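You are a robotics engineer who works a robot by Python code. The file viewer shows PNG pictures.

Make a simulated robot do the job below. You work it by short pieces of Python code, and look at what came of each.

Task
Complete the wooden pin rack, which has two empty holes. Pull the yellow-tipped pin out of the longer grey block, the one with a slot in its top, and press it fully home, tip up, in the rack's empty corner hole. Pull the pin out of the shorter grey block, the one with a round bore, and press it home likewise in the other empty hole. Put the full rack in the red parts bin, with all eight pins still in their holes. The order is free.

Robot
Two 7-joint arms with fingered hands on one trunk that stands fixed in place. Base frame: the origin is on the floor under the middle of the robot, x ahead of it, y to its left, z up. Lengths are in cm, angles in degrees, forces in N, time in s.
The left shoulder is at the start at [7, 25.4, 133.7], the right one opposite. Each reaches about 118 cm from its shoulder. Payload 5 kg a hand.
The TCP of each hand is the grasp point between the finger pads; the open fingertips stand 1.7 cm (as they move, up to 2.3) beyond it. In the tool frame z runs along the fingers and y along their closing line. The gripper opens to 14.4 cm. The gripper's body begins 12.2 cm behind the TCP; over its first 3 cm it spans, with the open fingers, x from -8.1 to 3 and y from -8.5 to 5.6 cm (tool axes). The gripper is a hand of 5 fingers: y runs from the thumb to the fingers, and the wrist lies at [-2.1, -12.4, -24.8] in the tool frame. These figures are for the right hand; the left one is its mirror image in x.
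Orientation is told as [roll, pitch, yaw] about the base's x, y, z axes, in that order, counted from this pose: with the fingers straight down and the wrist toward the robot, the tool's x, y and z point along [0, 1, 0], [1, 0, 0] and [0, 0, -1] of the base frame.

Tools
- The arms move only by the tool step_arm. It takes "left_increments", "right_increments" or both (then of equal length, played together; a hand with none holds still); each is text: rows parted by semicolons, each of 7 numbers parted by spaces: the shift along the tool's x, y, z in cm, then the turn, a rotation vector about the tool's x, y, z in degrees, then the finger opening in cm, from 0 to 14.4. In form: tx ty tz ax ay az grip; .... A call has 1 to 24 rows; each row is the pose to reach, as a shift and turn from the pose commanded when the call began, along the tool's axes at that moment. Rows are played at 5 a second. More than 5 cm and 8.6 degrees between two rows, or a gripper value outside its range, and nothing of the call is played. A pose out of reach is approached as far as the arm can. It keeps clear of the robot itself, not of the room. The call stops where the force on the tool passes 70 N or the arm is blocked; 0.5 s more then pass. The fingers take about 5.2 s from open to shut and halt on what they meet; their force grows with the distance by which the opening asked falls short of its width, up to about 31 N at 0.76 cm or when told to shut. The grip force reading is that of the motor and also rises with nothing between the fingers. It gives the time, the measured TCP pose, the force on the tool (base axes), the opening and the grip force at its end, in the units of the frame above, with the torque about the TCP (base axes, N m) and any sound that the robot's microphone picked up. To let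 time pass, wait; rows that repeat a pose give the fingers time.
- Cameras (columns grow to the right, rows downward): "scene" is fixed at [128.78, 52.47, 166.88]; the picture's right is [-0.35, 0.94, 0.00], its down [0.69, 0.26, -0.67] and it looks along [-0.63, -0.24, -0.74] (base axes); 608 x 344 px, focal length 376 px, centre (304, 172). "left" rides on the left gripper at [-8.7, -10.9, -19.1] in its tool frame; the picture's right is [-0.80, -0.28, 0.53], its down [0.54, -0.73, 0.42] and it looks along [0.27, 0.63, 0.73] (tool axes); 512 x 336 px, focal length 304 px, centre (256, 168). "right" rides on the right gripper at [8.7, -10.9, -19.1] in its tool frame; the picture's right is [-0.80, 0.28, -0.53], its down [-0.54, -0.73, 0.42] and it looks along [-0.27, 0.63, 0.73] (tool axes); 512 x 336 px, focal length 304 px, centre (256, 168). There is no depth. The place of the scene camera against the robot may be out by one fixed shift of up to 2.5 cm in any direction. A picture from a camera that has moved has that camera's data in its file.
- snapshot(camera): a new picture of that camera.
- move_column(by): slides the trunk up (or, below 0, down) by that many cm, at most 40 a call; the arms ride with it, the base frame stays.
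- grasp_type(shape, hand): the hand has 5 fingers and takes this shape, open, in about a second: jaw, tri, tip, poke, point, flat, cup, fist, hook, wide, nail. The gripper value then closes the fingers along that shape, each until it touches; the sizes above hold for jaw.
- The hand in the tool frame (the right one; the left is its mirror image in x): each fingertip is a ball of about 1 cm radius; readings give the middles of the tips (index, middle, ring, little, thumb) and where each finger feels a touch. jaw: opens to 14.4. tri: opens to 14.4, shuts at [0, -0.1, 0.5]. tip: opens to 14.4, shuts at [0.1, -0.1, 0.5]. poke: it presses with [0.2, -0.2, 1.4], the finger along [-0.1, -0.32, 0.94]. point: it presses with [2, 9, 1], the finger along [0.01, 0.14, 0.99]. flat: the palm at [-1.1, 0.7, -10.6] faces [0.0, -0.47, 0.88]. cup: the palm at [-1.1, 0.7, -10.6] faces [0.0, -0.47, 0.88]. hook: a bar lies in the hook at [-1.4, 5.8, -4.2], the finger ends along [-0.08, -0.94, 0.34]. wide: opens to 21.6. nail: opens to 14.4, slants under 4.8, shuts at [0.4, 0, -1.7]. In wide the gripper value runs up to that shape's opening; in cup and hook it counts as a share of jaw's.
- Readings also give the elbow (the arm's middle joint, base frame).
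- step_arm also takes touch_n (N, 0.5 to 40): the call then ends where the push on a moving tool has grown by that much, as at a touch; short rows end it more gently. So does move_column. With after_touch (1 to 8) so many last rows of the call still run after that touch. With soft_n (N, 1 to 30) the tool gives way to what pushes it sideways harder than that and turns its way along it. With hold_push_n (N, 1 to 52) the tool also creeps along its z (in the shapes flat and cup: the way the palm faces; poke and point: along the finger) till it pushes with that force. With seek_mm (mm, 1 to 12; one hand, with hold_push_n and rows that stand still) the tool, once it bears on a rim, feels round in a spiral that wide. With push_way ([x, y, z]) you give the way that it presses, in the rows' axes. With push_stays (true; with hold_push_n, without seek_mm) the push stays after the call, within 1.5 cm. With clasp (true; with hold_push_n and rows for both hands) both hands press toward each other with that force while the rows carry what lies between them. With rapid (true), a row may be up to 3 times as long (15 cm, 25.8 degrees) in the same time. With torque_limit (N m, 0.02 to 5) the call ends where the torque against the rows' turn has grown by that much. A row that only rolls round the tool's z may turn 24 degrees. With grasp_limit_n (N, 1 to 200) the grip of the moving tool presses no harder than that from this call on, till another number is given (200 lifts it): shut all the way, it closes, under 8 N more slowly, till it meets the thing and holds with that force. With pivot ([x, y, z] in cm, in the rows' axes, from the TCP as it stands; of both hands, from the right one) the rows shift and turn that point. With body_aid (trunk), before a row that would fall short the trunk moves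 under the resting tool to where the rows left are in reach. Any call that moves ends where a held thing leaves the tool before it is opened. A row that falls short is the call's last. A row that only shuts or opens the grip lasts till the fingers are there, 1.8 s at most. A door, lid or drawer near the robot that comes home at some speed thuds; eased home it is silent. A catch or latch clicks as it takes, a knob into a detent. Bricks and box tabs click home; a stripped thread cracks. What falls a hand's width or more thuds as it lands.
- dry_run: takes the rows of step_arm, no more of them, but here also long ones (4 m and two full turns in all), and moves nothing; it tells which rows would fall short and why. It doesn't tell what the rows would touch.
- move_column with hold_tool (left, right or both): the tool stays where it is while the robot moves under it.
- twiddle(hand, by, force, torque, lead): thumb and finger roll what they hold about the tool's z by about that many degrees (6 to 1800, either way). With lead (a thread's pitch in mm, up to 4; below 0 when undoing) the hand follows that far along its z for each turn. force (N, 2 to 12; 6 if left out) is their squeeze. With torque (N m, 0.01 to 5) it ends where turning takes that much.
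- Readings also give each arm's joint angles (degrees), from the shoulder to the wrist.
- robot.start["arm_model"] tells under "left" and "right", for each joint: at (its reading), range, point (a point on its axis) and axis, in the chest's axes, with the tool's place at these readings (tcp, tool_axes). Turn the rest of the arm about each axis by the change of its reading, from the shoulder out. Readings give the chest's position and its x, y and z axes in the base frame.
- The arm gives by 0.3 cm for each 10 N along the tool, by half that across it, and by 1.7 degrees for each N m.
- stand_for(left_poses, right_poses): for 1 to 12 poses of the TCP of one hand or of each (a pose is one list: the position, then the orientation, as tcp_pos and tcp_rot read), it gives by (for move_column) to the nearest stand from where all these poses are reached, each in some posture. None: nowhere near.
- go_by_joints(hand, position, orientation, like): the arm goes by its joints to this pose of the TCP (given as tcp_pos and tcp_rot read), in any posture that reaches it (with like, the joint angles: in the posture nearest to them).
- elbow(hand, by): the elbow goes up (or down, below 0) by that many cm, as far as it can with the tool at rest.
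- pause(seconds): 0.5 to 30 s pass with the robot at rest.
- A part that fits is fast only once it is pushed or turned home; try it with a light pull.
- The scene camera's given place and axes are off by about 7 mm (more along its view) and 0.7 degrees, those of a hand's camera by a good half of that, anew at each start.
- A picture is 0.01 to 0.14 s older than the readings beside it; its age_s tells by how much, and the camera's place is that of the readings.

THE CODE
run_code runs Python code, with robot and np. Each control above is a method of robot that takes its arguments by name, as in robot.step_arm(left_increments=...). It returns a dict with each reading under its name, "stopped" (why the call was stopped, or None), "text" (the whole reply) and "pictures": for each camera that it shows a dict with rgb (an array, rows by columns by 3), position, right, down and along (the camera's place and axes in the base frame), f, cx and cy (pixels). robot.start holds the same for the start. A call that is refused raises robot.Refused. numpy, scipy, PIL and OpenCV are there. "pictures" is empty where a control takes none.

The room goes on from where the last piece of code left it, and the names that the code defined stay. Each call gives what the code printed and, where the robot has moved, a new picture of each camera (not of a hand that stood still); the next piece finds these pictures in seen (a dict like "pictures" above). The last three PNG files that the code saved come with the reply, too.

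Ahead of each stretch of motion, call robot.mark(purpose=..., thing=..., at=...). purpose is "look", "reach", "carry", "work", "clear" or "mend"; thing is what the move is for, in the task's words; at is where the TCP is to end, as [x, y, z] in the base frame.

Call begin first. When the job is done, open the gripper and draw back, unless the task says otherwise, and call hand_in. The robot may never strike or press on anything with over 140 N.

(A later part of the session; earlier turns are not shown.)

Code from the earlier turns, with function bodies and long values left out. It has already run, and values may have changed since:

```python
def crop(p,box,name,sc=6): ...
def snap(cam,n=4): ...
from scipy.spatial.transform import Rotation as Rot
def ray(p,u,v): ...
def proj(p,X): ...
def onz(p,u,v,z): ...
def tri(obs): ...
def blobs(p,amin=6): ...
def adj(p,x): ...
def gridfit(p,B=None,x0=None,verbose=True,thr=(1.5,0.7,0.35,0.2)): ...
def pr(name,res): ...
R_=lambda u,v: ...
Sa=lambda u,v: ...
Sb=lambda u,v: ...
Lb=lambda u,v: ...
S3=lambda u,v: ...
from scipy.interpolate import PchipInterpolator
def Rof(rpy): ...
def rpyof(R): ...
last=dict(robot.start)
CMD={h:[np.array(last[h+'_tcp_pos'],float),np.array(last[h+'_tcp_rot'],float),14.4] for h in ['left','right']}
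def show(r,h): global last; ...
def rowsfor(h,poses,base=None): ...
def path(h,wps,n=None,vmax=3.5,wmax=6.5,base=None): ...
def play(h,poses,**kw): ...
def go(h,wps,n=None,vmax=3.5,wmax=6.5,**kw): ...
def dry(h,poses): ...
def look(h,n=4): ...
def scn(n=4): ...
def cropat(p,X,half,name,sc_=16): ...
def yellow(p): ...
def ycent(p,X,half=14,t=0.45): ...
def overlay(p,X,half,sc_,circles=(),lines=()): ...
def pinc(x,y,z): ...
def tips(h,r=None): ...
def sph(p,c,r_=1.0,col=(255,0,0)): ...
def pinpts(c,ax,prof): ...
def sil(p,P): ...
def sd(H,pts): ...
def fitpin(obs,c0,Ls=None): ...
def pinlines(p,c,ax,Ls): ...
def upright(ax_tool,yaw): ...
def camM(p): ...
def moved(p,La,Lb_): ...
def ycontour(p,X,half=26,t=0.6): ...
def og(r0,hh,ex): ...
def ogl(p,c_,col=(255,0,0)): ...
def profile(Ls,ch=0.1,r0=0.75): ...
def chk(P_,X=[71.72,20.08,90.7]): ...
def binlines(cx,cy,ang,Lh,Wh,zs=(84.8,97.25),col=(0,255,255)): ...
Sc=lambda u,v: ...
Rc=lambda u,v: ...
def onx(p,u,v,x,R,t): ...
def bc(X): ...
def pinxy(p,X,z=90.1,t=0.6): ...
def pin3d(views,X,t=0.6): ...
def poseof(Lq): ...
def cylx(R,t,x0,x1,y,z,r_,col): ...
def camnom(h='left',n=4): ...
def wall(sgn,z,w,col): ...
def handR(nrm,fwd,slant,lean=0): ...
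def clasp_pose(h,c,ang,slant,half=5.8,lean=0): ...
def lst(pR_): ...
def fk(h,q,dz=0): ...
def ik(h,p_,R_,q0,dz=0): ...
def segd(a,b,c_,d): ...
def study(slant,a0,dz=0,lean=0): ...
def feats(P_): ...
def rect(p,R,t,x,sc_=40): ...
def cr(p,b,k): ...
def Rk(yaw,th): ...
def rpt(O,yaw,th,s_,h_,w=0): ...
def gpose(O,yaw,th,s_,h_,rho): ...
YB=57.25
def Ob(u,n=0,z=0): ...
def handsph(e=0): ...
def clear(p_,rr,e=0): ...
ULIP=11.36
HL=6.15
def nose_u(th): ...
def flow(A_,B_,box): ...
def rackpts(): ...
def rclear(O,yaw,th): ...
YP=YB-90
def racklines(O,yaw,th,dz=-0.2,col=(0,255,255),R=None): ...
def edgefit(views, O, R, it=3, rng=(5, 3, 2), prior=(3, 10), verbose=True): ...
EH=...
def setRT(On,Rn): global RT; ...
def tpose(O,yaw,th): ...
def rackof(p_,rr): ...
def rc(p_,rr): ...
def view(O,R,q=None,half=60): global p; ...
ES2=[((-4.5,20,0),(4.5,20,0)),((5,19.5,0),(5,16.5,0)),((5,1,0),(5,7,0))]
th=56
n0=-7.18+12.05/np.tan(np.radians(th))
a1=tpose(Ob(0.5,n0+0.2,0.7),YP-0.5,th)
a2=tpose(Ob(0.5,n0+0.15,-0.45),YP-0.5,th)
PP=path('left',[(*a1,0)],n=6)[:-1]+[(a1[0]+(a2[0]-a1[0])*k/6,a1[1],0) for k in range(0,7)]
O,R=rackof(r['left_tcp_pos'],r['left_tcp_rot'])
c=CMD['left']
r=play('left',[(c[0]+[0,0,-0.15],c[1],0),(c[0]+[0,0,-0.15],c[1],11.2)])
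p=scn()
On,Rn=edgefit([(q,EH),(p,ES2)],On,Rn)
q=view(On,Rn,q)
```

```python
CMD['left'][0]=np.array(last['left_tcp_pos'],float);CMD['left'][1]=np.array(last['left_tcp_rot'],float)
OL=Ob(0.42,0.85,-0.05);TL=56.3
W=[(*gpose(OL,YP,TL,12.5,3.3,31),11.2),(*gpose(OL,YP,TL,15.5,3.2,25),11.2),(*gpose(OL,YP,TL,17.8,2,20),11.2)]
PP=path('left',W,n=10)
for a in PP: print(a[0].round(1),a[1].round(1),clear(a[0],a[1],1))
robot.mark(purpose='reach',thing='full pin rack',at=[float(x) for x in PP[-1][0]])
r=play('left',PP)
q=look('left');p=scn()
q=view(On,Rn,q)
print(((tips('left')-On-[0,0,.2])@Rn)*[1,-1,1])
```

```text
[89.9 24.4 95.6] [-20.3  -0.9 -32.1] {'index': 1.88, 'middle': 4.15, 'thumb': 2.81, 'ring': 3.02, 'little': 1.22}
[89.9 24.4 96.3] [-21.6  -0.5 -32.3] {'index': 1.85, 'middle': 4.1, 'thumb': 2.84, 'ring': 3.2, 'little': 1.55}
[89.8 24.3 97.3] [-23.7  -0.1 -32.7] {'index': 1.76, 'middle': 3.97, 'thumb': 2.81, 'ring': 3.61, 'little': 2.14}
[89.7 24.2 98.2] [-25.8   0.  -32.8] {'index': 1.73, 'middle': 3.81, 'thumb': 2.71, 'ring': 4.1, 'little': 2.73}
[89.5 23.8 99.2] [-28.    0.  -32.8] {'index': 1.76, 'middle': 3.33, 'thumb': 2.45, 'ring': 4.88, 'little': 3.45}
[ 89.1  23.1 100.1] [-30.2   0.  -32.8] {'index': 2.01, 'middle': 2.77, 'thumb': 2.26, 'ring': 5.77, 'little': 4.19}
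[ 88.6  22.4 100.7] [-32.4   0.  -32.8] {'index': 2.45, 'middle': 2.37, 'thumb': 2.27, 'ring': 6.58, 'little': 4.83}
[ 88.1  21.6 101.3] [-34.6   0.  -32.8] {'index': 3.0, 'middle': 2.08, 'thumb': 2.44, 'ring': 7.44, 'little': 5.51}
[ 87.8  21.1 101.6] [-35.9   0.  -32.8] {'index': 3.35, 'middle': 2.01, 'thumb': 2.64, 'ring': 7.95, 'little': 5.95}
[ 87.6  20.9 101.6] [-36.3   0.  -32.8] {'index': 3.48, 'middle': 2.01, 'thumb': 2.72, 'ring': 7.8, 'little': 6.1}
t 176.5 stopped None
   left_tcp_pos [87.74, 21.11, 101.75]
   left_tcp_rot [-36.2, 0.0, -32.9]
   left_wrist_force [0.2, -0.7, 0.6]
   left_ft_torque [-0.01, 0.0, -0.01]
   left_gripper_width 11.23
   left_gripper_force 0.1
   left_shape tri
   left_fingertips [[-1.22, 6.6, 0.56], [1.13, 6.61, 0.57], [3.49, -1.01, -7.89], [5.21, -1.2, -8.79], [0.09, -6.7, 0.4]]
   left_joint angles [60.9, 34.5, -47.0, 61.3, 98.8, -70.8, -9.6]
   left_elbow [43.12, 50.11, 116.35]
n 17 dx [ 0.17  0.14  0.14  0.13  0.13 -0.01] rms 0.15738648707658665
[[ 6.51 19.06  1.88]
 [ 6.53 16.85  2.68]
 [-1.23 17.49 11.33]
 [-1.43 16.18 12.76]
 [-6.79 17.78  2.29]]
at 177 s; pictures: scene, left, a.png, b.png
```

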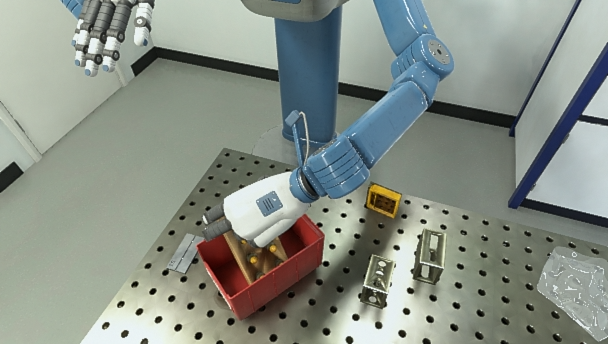

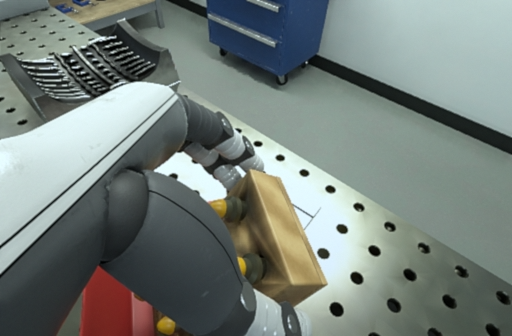

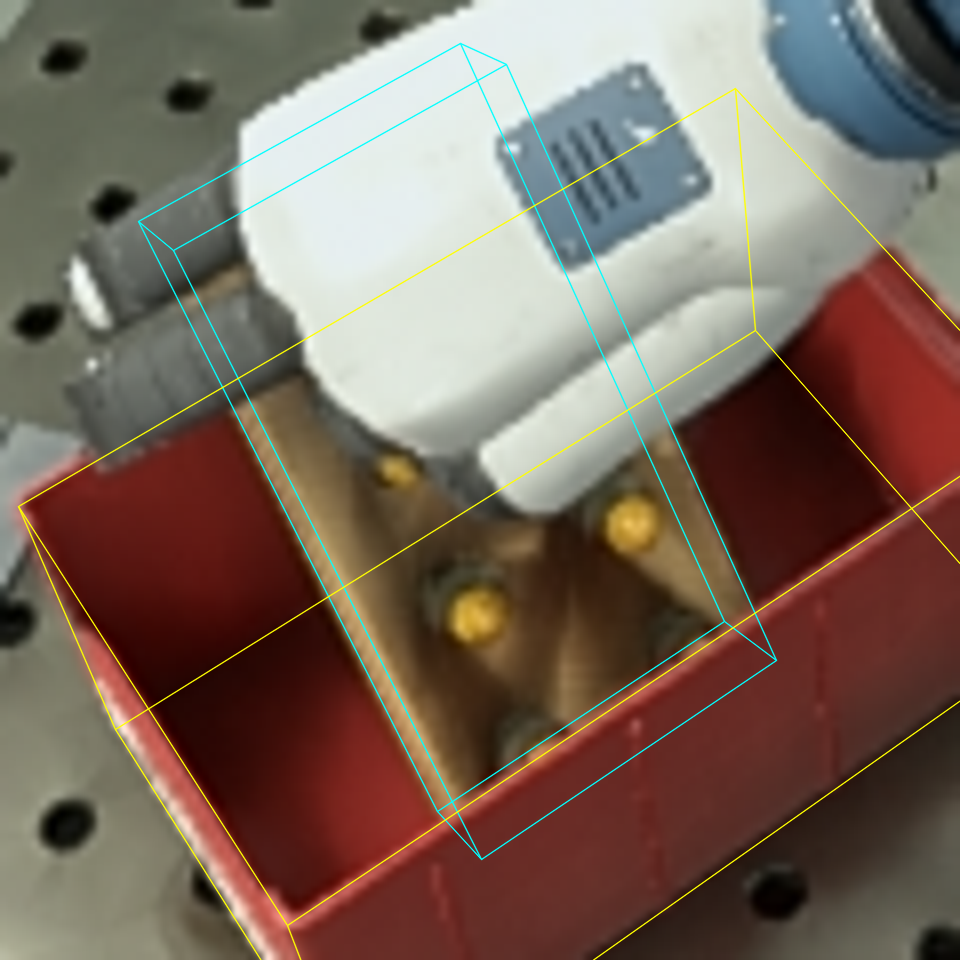

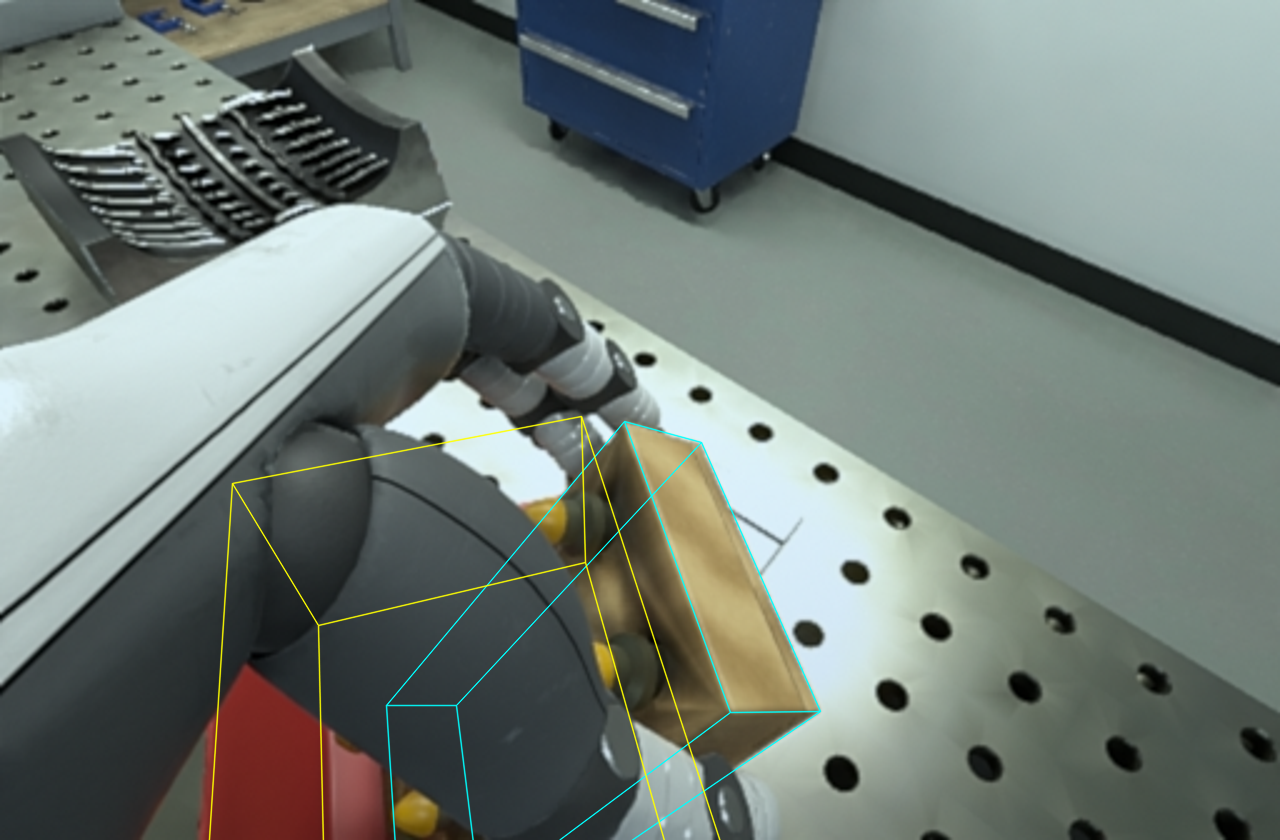

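```python
c=CMD['left'];t_=c[0]-0.25*Rk(YP,TL)[:,2]
robot.mark(purpose='reach',thing='full pin rack',at=[float(x) for x in t_])
r=play('left',[(t_,c[1],10.8),(t_,c[1],0),(t_,c[1],0)])
EH2=[((-5,19.7,0),(-5,17,0)),((-4.5,20,0),(0,20,0)),((0,20,0),(4.5,20,0)),((5,20,0.2),(5,20,1.5)),((-5,20,0.5),(-5,20,3.2))]
ES3=[((5,3,0),(5,12,0)),((-5,4,3.5),(-5,8,3.5))]
q=look('left');p=scn()
On,Rn=edgefit([(q,EH2),(p,ES3)],On,Rn,prior=(0.3,0.7));print(bc(On),Rot.from_matrix(Rn).as_euler('xyz',degrees=True));setRT(On,Rn)
q=view(On,Rn,q)
for th in (63,65,67,69,71):
    print(th,[(d,)+tuple(np.round([(a-b)/2,(a+b)/2],2).tolist()) for d in range(0,91,10) for a,b in [rclear(Ob(1,0),YP+d,th)]])
```

```text
t 178.6 stopped None
   left_tcp_pos [87.67, 20.78, 101.5]
   left_tcp_rot [-36.2, 0.0, -32.9]
   left_wrist_force [-0.7, -1.2, 0.3]
   left_mean force [-0.67, -0.61, -0.21]
   left_ft_torque [-0.03, -0.01, 0.03]
   left_gripper_width 9.26
   left_gripper_force 31.4
   left_shape tri
   left_fingertips [[-1.14, 5.6, 0.58], [1.23, 5.61, 0.49], [3.49, -0.91, -8.78], [5.24, -0.99, -9.69], [0.02, -5.88, 0.33]]
   left_touch [[-1.24, 4.97, 0.63], [1.19, 4.89, 0.52], None, None, [-0.01, -5.12, 0.34]]
   left_joint angles [60.6, 34.5, -47.1, 61.6, 98.7, -70.5, -9.4]
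   left_elbow [43.21, 49.63, 116.0]
n 16 dx [ 0.22  0.13 -0.01  0.01  0.22  0.04] rms 0.12361455216039184
n 60 rms 0.28 dx [ 0.02  0.02 -0.16  0.17 -0.25  0.15]
[ 0.34  0.96 84.86] [-56.18   0.83 -33.06]
RT [16.25 -0.22  8.48] grip centre in rack (w,s,h) [-0.01 17.99  1.93]
63 [(0, 0.43, 1.44), (10, 0.64, 0.88), (20, 0.83, 0.5), (30, 0.99, 0.32), (40, 0.97, 0.21), (50, 0.78, 0.16), (60, 0.56, 0.32), (70, 0.32, 0.7), (80, 0.07, 1.25), (90, 0.0, 1.72)]
65 [(0, 0.09, 1.62), (10, 0.31, 1.05), (20, 0.51, 0.66), (30, 0.69, 0.47), (40, 0.75, 0.38), (50, 0.6, 0.31), (60, 0.42, 0.44), (70, 0.22, 0.77), (80, 0.02, 1.28), (90, 0.0, 1.72)]
67 [(0, -0.28, 1.83), (10, -0.05, 1.25), (20, 0.17, 0.86), (30, 0.37, 0.65), (40, 0.51, 0.58), (50, 0.4, 0.48), (60, 0.26, 0.57), (70, 0.12, 0.86), (80, -0.04, 1.33), (90, 0.0, 1.72)]
69 [(0, -0.56, 1.96), (10, -0.34, 1.39), (20, -0.11, 0.98), (30, 0.12, 0.76), (40, 0.32, 0.73), (50, 0.24, 0.6), (60, 0.14, 0.66), (70, 0.03, 0.92), (80, -0.08, 1.36), (90, 0.0, 1.72)]
71 [(0, -0.88, 2.13), (10, -0.66, 1.56), (20, -0.41, 1.14), (30, -0.16, 0.91), (40, 0.09, 0.86), (50, 0.07, 0.74), (60, 0.01, 0.78), (70, -0.06, 1.0), (80, -0.14, 1.4), (90, 0.0, 1.72)]
at 179 s; pictures: scene, left, a.png, b.png
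```

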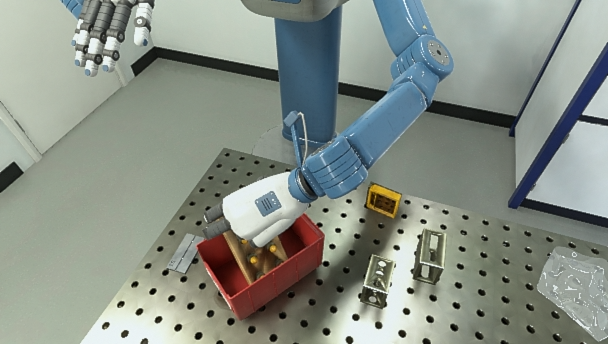

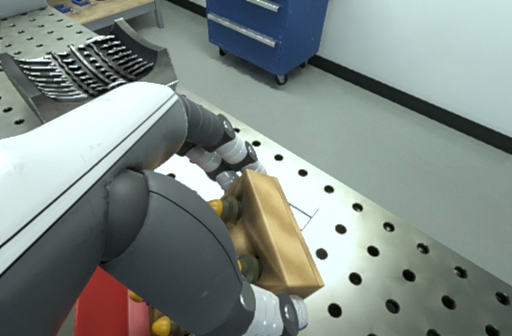

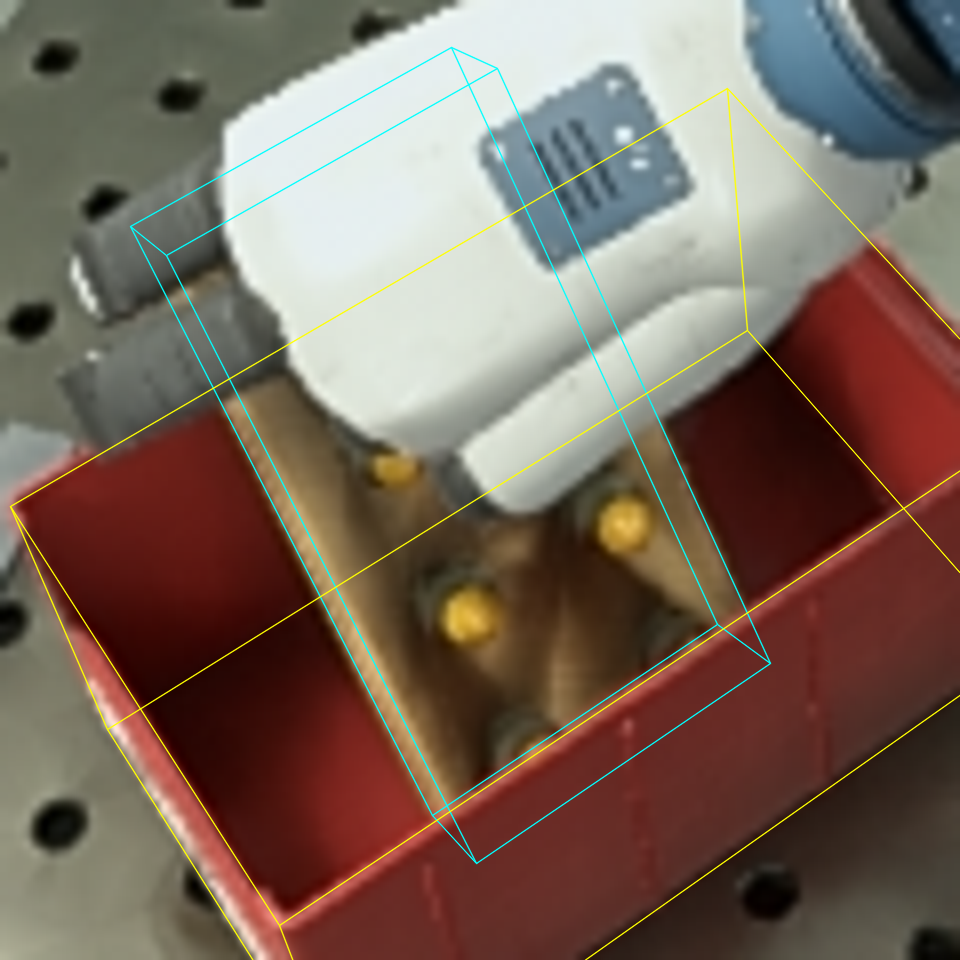

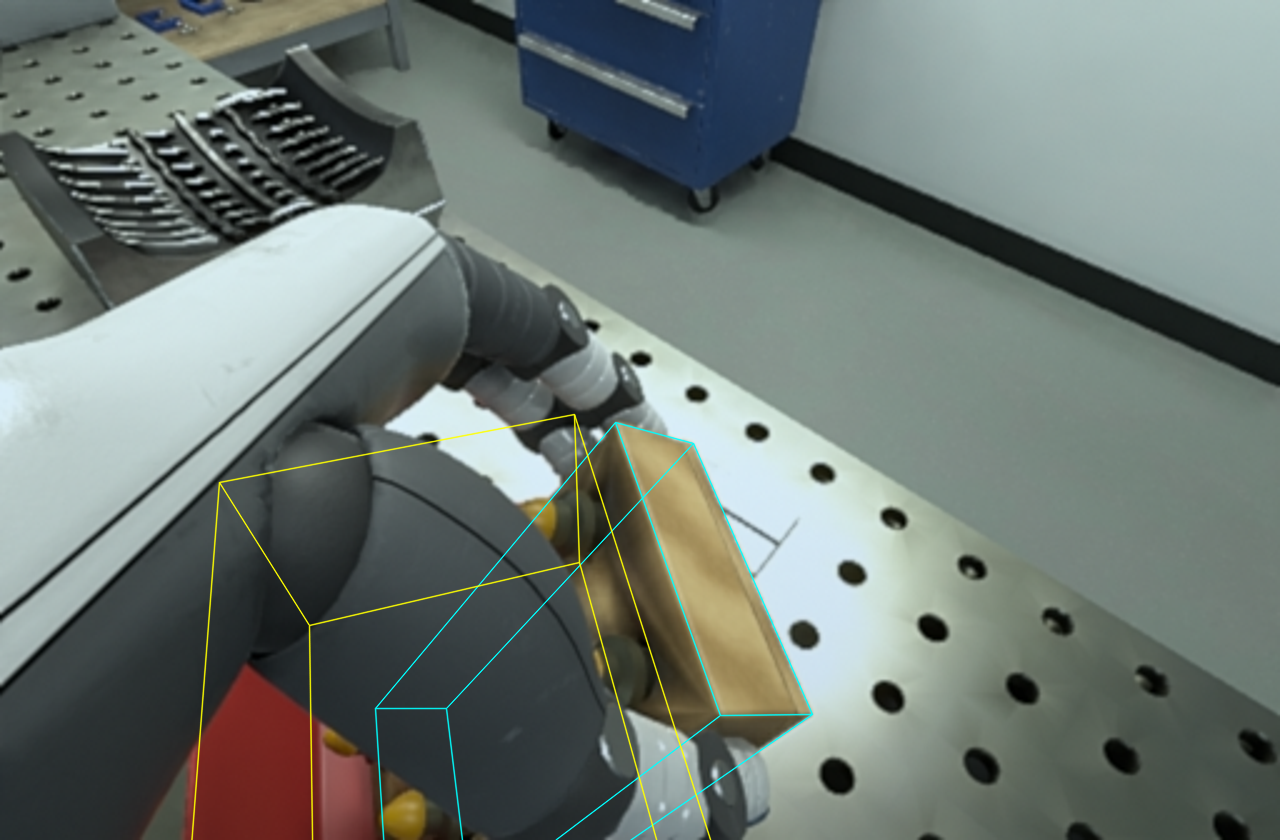

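```python
CMD['left'][0]=np.array(last['left_tcp_pos'],float);CMD['left'][1]=np.array(last['left_tcp_rot'],float)
setRT(Ob(0.42,0.85,-0.2),Rk(YP,56.3))
KEY=[(0,56.3,.42,.85),(2,60,.42,.85),(9,64,.45,.75),(20,66,.5,.58),(30,66,.58,.56),(40,66,.65,.6),(50,66,.72,.5),(60,65.7,.8,.36),(70,64,.87,.25),(80,60.5,.93,.1),(87,55,.98,.02),(90,48,1.0,0),(90,40,1.0,0),(90,31,1.0,0)]
KEY=np.array(KEY,float);KS=np.r_[0,np.cumsum(np.linalg.norm(np.diff(KEY[:,:2],axis=0),axis=1))];KF=PchipInterpolator(KS,KEY)
def kp(s,off=np.zeros(3)):
    d,th,u,n=KF(s);a=tpose(Ob(u,n),YP+d,th);return (a[0]+off,a[1],0)
def ease(n,k=.25):
    t=(np.arange(n)+.5)/n;w=np.minimum(1,np.minimum(t,1-t)/k);return np.cumsum(w)/w.sum()
for s in KS:
    a=kp(s);d,th,u,n=KF(s);print(KF(s).round(1),a[0].round(1),a[1].round(1),rclear(Ob(u,n),YP+d,th),min(clear(a[0],a[1]).items(),key=lambda x:x[1]))
res=robot.dry_run(left_increments=rowsfor('left',[kp(s) for s in np.linspace(0,KS[-1],24)]))['text'];print(res)
if 'every row is in reach' in res:
    S1=KS[3]+4;PP=[kp(s) for s in ease(11)*S1]
    robot.mark(purpose='carry',thing='full pin rack',at=[float(x) for x in PP[-1][0]])
    r=play('left',PP);print(PP[-1])
    O,R=rackof(r['left_tcp_pos'],r['left_tcp_rot']);print(bc(O),Rot.from_matrix(R).as_euler('xyz',degrees=True))
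    q=look('left');q=view(O-[0,0,.2],R,q)
```

```text
RT [15.99 -0.14  8.31] grip centre in rack (w,s,h) [ 0.09 17.69  1.82]
[ 0.  56.3  0.4  0.8] [ 87.7  20.8 101.5] [-36.2   0.  -32.9] (np.float64(1.63), np.float64(-0.07)) ('middle', 1.86)
[ 2.  60.   0.4  0.8] [ 88.5  21.5 102. ] [-39.9  -0.  -30.9] (np.float64(1.21), np.float64(0.86)) ('middle', 2.71)
[ 9.  64.   0.4  0.8] [ 89.7  22.1 102.4] [-43.9  -0.  -23.9] (np.float64(0.72), np.float64(1.34)) ('thumb', 3.67)
[20.  66.   0.5  0.6] [ 90.8  22.2 102.6] [-45.9  -0.  -12.9] (np.float64(0.51), np.float64(1.0)) ('thumb', 3.79)
[30.  66.   0.6  0.6] [ 91.7  22.1 102.6] [-45.9  -0.   -2.9] (np.float64(0.53), np.float64(0.59)) ('thumb', 3.74)
[40.  66.   0.6  0.6] [ 92.7  22.1 102.6] [-45.9  -0.    7.1] (np.float64(0.51), np.float64(0.45)) ('thumb', 3.74)
[50.  66.   0.7  0.5] [ 93.6  22.2 102.6] [-45.9  -0.   17.1] (np.float64(0.39), np.float64(0.4)) ('thumb', 3.74)
[60.  65.7  0.8  0.4] [ 94.5  22.3 102.6] [-45.6  -0.   27.1] (np.float64(0.49), np.float64(0.49)) ('thumb', 3.71)
[70.  64.   0.9  0.2] [ 95.5  22.3 102.4] [-43.9  -0.   37.1] (np.float64(0.75), np.float64(0.72)) ('thumb', 3.54)
[80.  60.5  0.9  0.1] [ 97.   22.1 102. ] [-40.4  -0.   47.1] (np.float64(1.23), np.float64(1.17)) ('middle', 3.1)
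[87. 55.  1.  0.] [ 98.8  21.8 101.3] [-34.9   0.   54.1] (np.float64(1.63), np.float64(1.75)) ('middle', 2.16)
[90. 48.  1.  0.] [100.6  21.1 100.2] [-27.9   0.   57.1] (np.float64(1.72), np.float64(1.72)) ('middle', 0.93)
[90. 40.  1.  0.] [102.3  20.   98.6] [-19.9   0.   57.1] (np.float64(1.72), np.float64(1.72)) ('middle', -0.54)
[90. 31.  1.  0.] [103.9  19.   96.5] [-10.9   0.1  57.1] (np.float64(1.72), np.float64(1.72)) ('middle', 0.52)
every row is in reach
left fingertips at the last pose, as now bent (base frame): [[108.0, 23.0, 96.2], [106.0, 24.3, 95.8], [99.1, 21.0, 104.6], [97.5, 21.9, 105.1], [100.7, 14.0, 96.2]]
t 181.3 stopped None
   left_tcp_pos [91.06, 22.13, 102.48]
   left_tcp_rot [-45.8, 0.2, -9.2]
   left_wrist_force [0.7, 0.7, -4.2]
   left_ft_torque [0.08, -0.09, -0.02]
   left_gripper_width 9.29
   left_gripper_force 31.1
   left_shape tri
   left_fingertips [[-1.14, 5.6, 0.58], [1.26, 5.62, 0.54], [3.6, -0.61, -9.3], [5.35, -0.8, -9.99], [0.01, -5.94, 0.46]]
   left_touch [[-1.2, 4.92, 0.63], [1.31, 4.9, 0.46], None, None, [-0.02, -5.11, 0.49]]
   left_joint angles [55.4, 39.8, -45.9, 70.3, 94.7, -53.5, 14.9]
   left_elbow [39.24, 53.65, 114.71]
(array([ 91.17,  22.16, 102.62]), array([-45.9 ,  -0.03,  -8.91]), 0)
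[ 0.4   0.5  85.22] [-65.9    0.23  -9.05]
n 18 dx [-0.17  0.2   0.02 -0.    0.07 -0.07] rms 0.14293550401432367
at 181 s; pictures: scene, left, a.png, b.png
```

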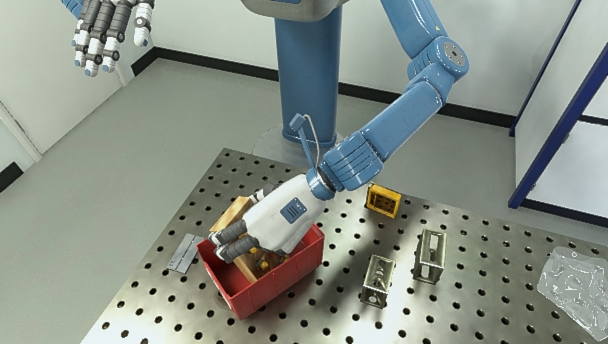

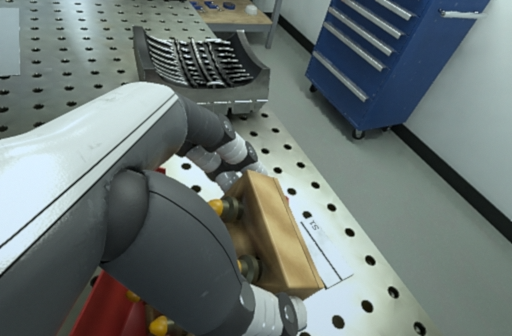

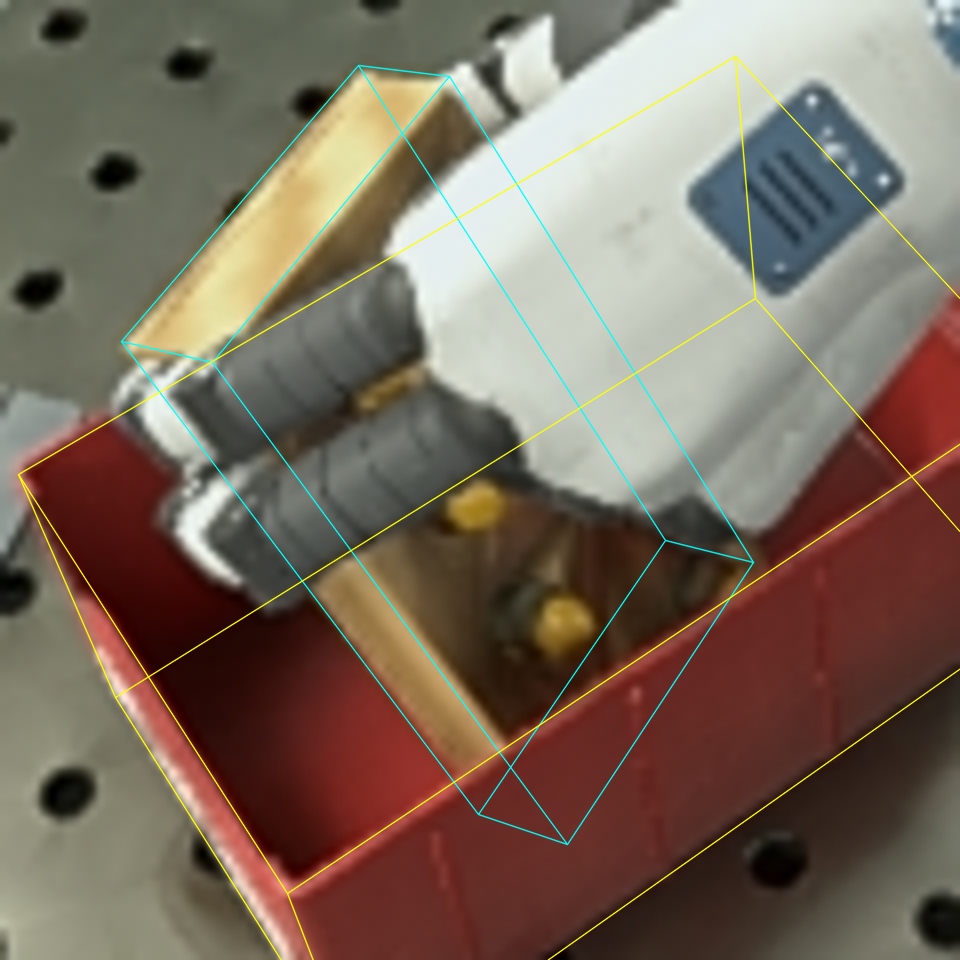

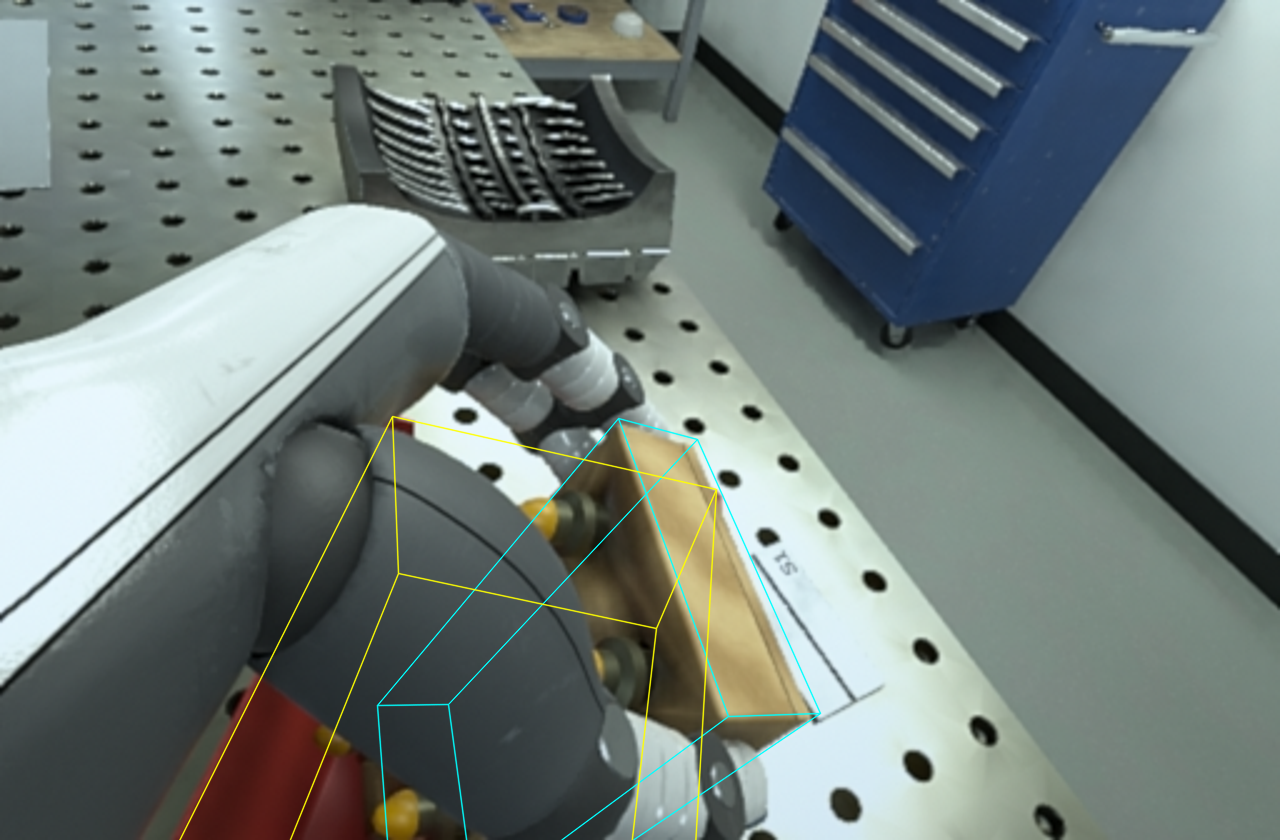

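```python
ES4=[((5,5,0),(5,11,0)),((-4.5,20,0),(4.5,20,0)),((-5,20,.3),(-5,20,3.2))]
On,Rn=edgefit([(q,EH2),(p,ES4)],O-[0,0,.2],R,prior=(0.3,1.5));print(bc(On),Rot.from_matrix(Rn).as_euler('xyz',degrees=True))
for u in (0,1,2,2.5,3,3.5):
  for n in (0,-0.5):
    print(u,n,[(th,)+min(clear(*tpose(Ob(u,n),YB,th)).items(),key=lambda x:x[1]) for th in range(52,24,-3) if th>np.degrees(np.arctan2(HL,ULIP-u))-1])
print('on lip')
for th in range(38,20,-2):
    a=tpose(Ob(nose_u(th),0),YB,th);print(th,round(nose_u(th),1),clear(*a),clear(*a,e=.7))
```

```text
n 71 rms 0.5 dx [ 0.07  0.26 -0.2   1.23  0.53  0.1 ]
[ 0.2   0.93 84.87] [-64.68   0.53  -9.49]
0 0 [(52, 'middle', 1.59), (49, 'middle', 1.21), (46, 'middle', 0.85), (43, 'middle', 0.2), (40, 'middle', -0.54), (37, 'middle', -0.92), (34, 'middle', -0.84), (31, 'middle', -0.47), (28, 'middle', 0.04)]
0 -0.5 [(52, 'middle', 1.89), (49, 'middle', 1.55), (46, 'thumb', 0.95), (43, 'thumb', 0.28), (40, 'thumb', -0.23), (37, 'middle', -0.7), (34, 'middle', -0.84), (31, 'middle', -0.47), (28, 'middle', 0.04)]
1 0 [(52, 'middle', 1.59), (49, 'middle', 1.2), (46, 'middle', 0.42), (43, 'middle', -0.21), (40, 'middle', -0.54), (37, 'middle', -0.29), (34, 'middle', 0.08), (31, 'middle', 0.52)]
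1 -0.5 [(52, 'middle', 1.89), (49, 'middle', 1.34), (46, 'middle', 0.62), (43, 'middle', 0.11), (40, 'middle', -0.28), (37, 'middle', -0.27), (34, 'middle', 0.08), (31, 'middle', 0.52)]
2 0 [(52, 'middle', 1.46), (49, 'middle', 0.8), (46, 'middle', 0.28), (43, 'middle', 0.06), (40, 'middle', 0.27), (37, 'middle', 0.62), (34, 'middle', 1.01)]
2 -0.5 [(52, 'middle', 1.58), (49, 'middle', 0.96), (46, 'middle', 0.49), (43, 'middle', 0.26), (40, 'middle', 0.33), (37, 'middle', 0.62), (34, 'middle', 1.01)]
2.5 0 [(52, 'middle', 1.29), (49, 'middle', 0.77), (46, 'middle', 0.39), (43, 'middle', 0.43), (40, 'middle', 0.72), (37, 'middle', 1.08), (34, 'middle', 1.48)]
2.5 -0.5 [(52, 'middle', 1.42), (49, 'middle', 0.93), (46, 'middle', 0.59), (43, 'middle', 0.55), (40, 'middle', 0.73), (37, 'middle', 1.08), (34, 'middle', 1.48)]
3 0 [(52, 'middle', 1.22), (49, 'middle', 0.79), (46, 'middle', 0.64), (43, 'middle', 0.83), (40, 'middle', 1.16), (37, 'middle', 1.53)]
3 -0.5 [(52, 'middle', 1.36), (49, 'middle', 0.95), (46, 'middle', 0.82), (43, 'middle', 0.9), (40, 'middle', 1.17), (37, 'middle', 1.54)]
3.5 0 [(52, 'middle', 1.22), (49, 'middle', 0.95), (46, 'middle', 0.99), (43, 'middle', 1.26), (40, 'middle', 1.61)]
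3.5 -0.5 [(52, 'middle', 1.35), (49, 'middle', 1.1), (46, 'middle', 1.1), (43, 'middle', 1.29), (40, 'middle', 1.61)]
on lip
38 3.5 {'index': 4.39, 'middle': 1.85, 'thumb': 3.06, 'ring': 4.21, 'little': 5.7} {'index': 4.39, 'middle': 1.86, 'thumb': 3.05, 'ring': 4.21, 'little': 5.7}
36 2.9 {'index': 4.13, 'middle': 1.57, 'thumb': 2.78, 'ring': 4.02, 'little': 5.59} {'index': 4.13, 'middle': 1.58, 'thumb': 2.77, 'ring': 4.02, 'little': 5.59}
34 2.2 {'index': 3.8, 'middle': 1.23, 'thumb': 2.46, 'ring': 3.83, 'little': 5.47} {'index': 3.8, 'middle': 1.27, 'thumb': 2.45, 'ring': 3.83, 'little': 5.47}
32 1.5 {'index': 3.41, 'middle': 0.85, 'thumb': 2.06, 'ring': 3.67, 'little': 5.34} {'index': 3.41, 'middle': 0.89, 'thumb': 2.05, 'ring': 3.67, 'little': 5.34}
30 0.7 {'index': 2.95, 'middle': 0.4, 'thumb': 1.58, 'ring': 3.54, 'little': 5.2} {'index': 2.95, 'middle': 0.47, 'thumb': 1.58, 'ring': 3.54, 'little': 5.2}
28 -0.2 {'index': 2.38, 'middle': -0.17, 'thumb': 1.01, 'ring': 3.48, 'little': 5.05} {'index': 2.38, 'middle': -0.06, 'thumb': 1.01, 'ring': 3.48, 'little': 5.05}
26 -1.2 {'index': 1.71, 'middle': -0.84, 'thumb': 0.31, 'ring': 3.49, 'little': 4.89} {'index': 1.71, 'middle': -0.57, 'thumb': 0.31, 'ring': 3.49, 'little': 4.89}
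24 -2.5 {'index': 0.87, 'middle': -1.18, 'thumb': -0.49, 'ring': 3.29, 'little': 4.74} {'index': 0.87, 'middle': -1.11, 'thumb': -0.49, 'ring': 3.29, 'little': 4.74}
22 -3.9 {'index': -0.17, 'middle': -1.18, 'thumb': -1.36, 'ring': 3.11, 'little': 4.58} {'index': -0.17, 'middle': -1.08, 'thumb': -1.36, 'ring': 3.11, 'little': 4.58}
at 181 s; pictures: none, as the robot has not moved
```

```python
KEY=np.array([(0,56.3,.42,.85),(2,60,.42,.85),(9,64,.45,.75),(20,66,.5,.58),(30,66.3,.7,.5),(40,66.5,1.0,.5),(50,66.5,1.35,.4),(60,66,1.8,.28),(70,64,2.3,.18),(80,60.5,2.75,.0),(87,55,2.95,-.15),(90,48,3.0,-.2),(90,42,3.0,-.2),(90,36.3,3.0,-.2)],float)
KS=np.r_[0,np.cumsum(np.linalg.norm(np.diff(KEY[:,:2],axis=0),axis=1))];KF=PchipInterpolator(KS,KEY)
CMD['left'][0]=np.array(last['left_tcp_pos'],float)
S2=KS[6]-2;PP=[kp(s) for s in S1+ease(9)*(S2-S1)]
robot.mark(purpose='carry',thing='full pin rack',at=[float(x) for x in PP[-1][0]])
r=play('left',PP);print(PP[-1])
O,R=rackof(r['left_tcp_pos'],r['left_tcp_rot']);print(bc(O),Rot.from_matrix(R).as_euler('xyz',degrees=True))
q=look('left');p=scn()
On,Rn=edgefit([(q,EH2),(p,ES4)],O-[0,0,.2],R,prior=(0.3,1.5));print(bc(On),Rot.from_matrix(Rn).as_euler('xyz',degrees=True))
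q=view(On,Rn,q)
```

```text
t 183.4 stopped None
   left_tcp_pos [93.86, 22.02, 103.06]
   left_tcp_rot [-46.6, -0.3, 14.8]
   left_wrist_force [-2.2, -2.1, 0.1]
   left_ft_torque [-0.12, -0.11, 0.03]
   left_gripper_width 9.23
   left_gripper_force 30.9
   left_shape tri
   left_fingertips [[-1.27, 5.55, 0.57], [1.33, 5.53, 0.62], [3.6, -0.61, -9.3], [5.35, -0.8, -9.99], [-0.18, -5.93, 0.5]]
   left_touch [[-1.19, 4.8, 0.53], [1.33, 4.86, 0.5], None, None, [-0.19, -5.19, 0.46]]
   left_joint angles [53.5, 43.8, -50.8, 83.9, 62.8, -41.1, 60.3]
   left_elbow [37.15, 55.93, 114.33]
(array([ 93.81,  21.95, 102.66]), array([-46.4 ,  -0.03,  15.1 ]), 0)
[ 1.39  0.55 85.73] [-66.7   -0.27  14.95]
n 19 dx [-0.03  0.07  0.06  0.13 -0.06  0.09] rms 0.15721281180565283
n 68 rms 0.41 dx [-0.22 -0.34 -0.28 -0.6  -0.67  1.09]
[ 1.36 -0.05 85.23] [-67.3    0.47  15.99]
at 183 s; pictures: scene, left, a.png, b.png
```

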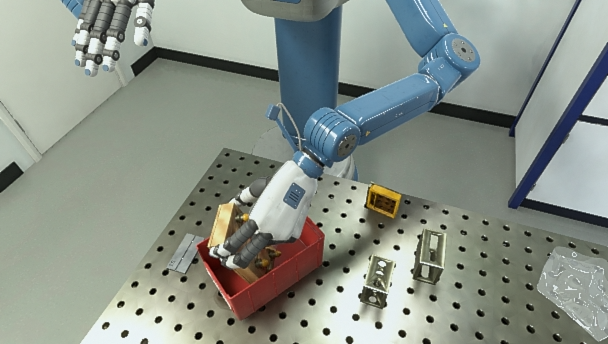

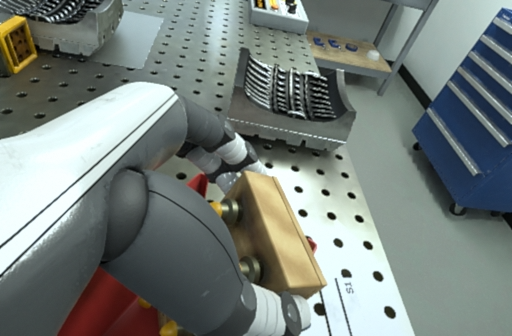

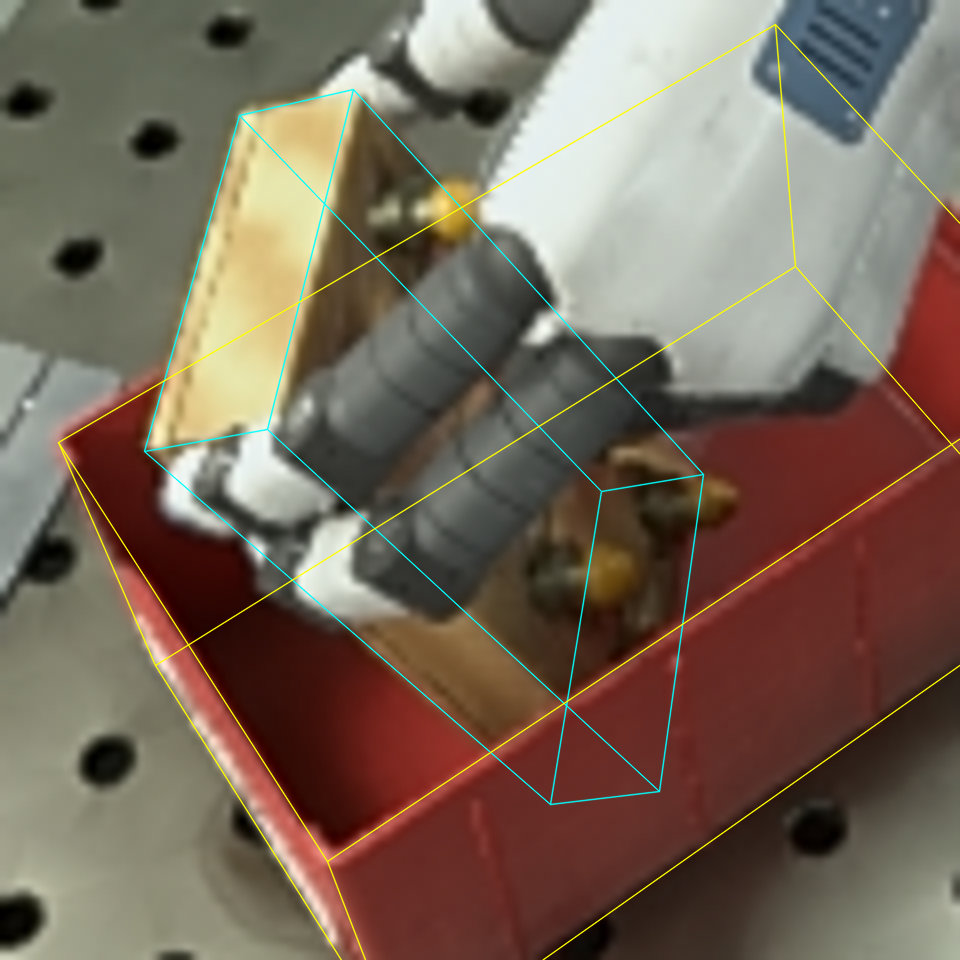

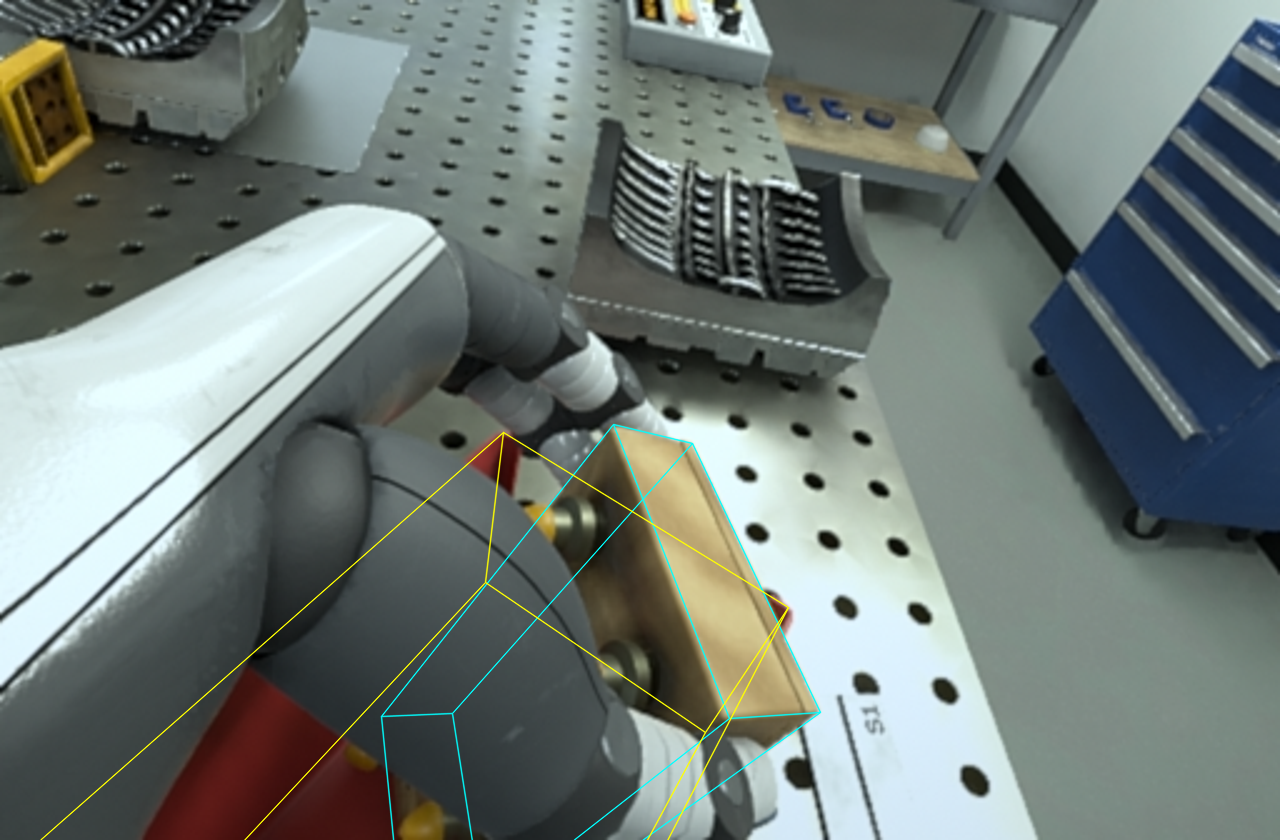

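```python
S3=KS[11]-2;PP=[kp(s,np.array([0,0,0.05])) for s in S2+ease(16)*(S3-S2)]
robot.mark(purpose='carry',thing='full pin rack',at=[float(x) for x in PP[-1][0]])
r=play('left',PP,touch_n=12);print(PP[-1])
O,R=rackof(r['left_tcp_pos'],r['left_tcp_rot']);print(bc(O),Rot.from_matrix(R).as_euler('xyz',degrees=True))
q=look('left');p=scn()
ES5=[((-4.5,20,0),(4.5,20,0)),((-5,20,.3),(-5,20,1.5))]
On,Rn=edgefit([(q,EH2),(p,ES5)],O-[0,0,.2],R,prior=(0.3,1.5));print(bc(On),Rot.from_matrix(Rn).as_euler('xyz',degrees=True))
q=view(On,Rn,q,half=70)
```

```text
t 188.2 stopped None
   left_tcp_pos [101.81, 20.07, 100.76]
   left_tcp_rot [-30.0, 0.0, 56.4]
   left_wrist_force [-0.3, 0.0, -5.6]
   left_ft_torque [0.1, -0.03, -0.01]
   left_gripper_width 9.13
   left_gripper_force 31.3
   left_shape tri
   left_fingertips [[-1.27, 5.55, 0.57], [1.24, 5.56, 0.61], [3.6, -0.61, -9.3], [5.35, -0.8, -9.99], [0.01, -5.92, 0.42]]
   left_touch [[-1.25, 4.78, 0.62], [1.27, 4.89, 0.58], None, None, [-0.04, -5.12, 0.41]]
   left_joint angles [60.8, 23.0, -53.3, 73.0, 16.6, -78.5, 103.6]
   left_elbow [46.61, 41.19, 114.09]
(array([101.71,  20.09, 100.57]), array([-29.85,   0.02,  56.79]), 0)
[ 3.13 -0.09 85.57] [-50.1   -0.02  56.55]
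n 28 dx [-0.2   0.04  0.14  0.06 -0.14  0.01] rms 0.117201115447331
n 60 rms 0.39 dx [-0.08  0.12 -0.35 -0.26  0.09 -0.37]
[ 3.04  0.04 85.  ] [-50.36  -0.25  56.24]
at 188 s; pictures: scene, left, a.png, b.png
```

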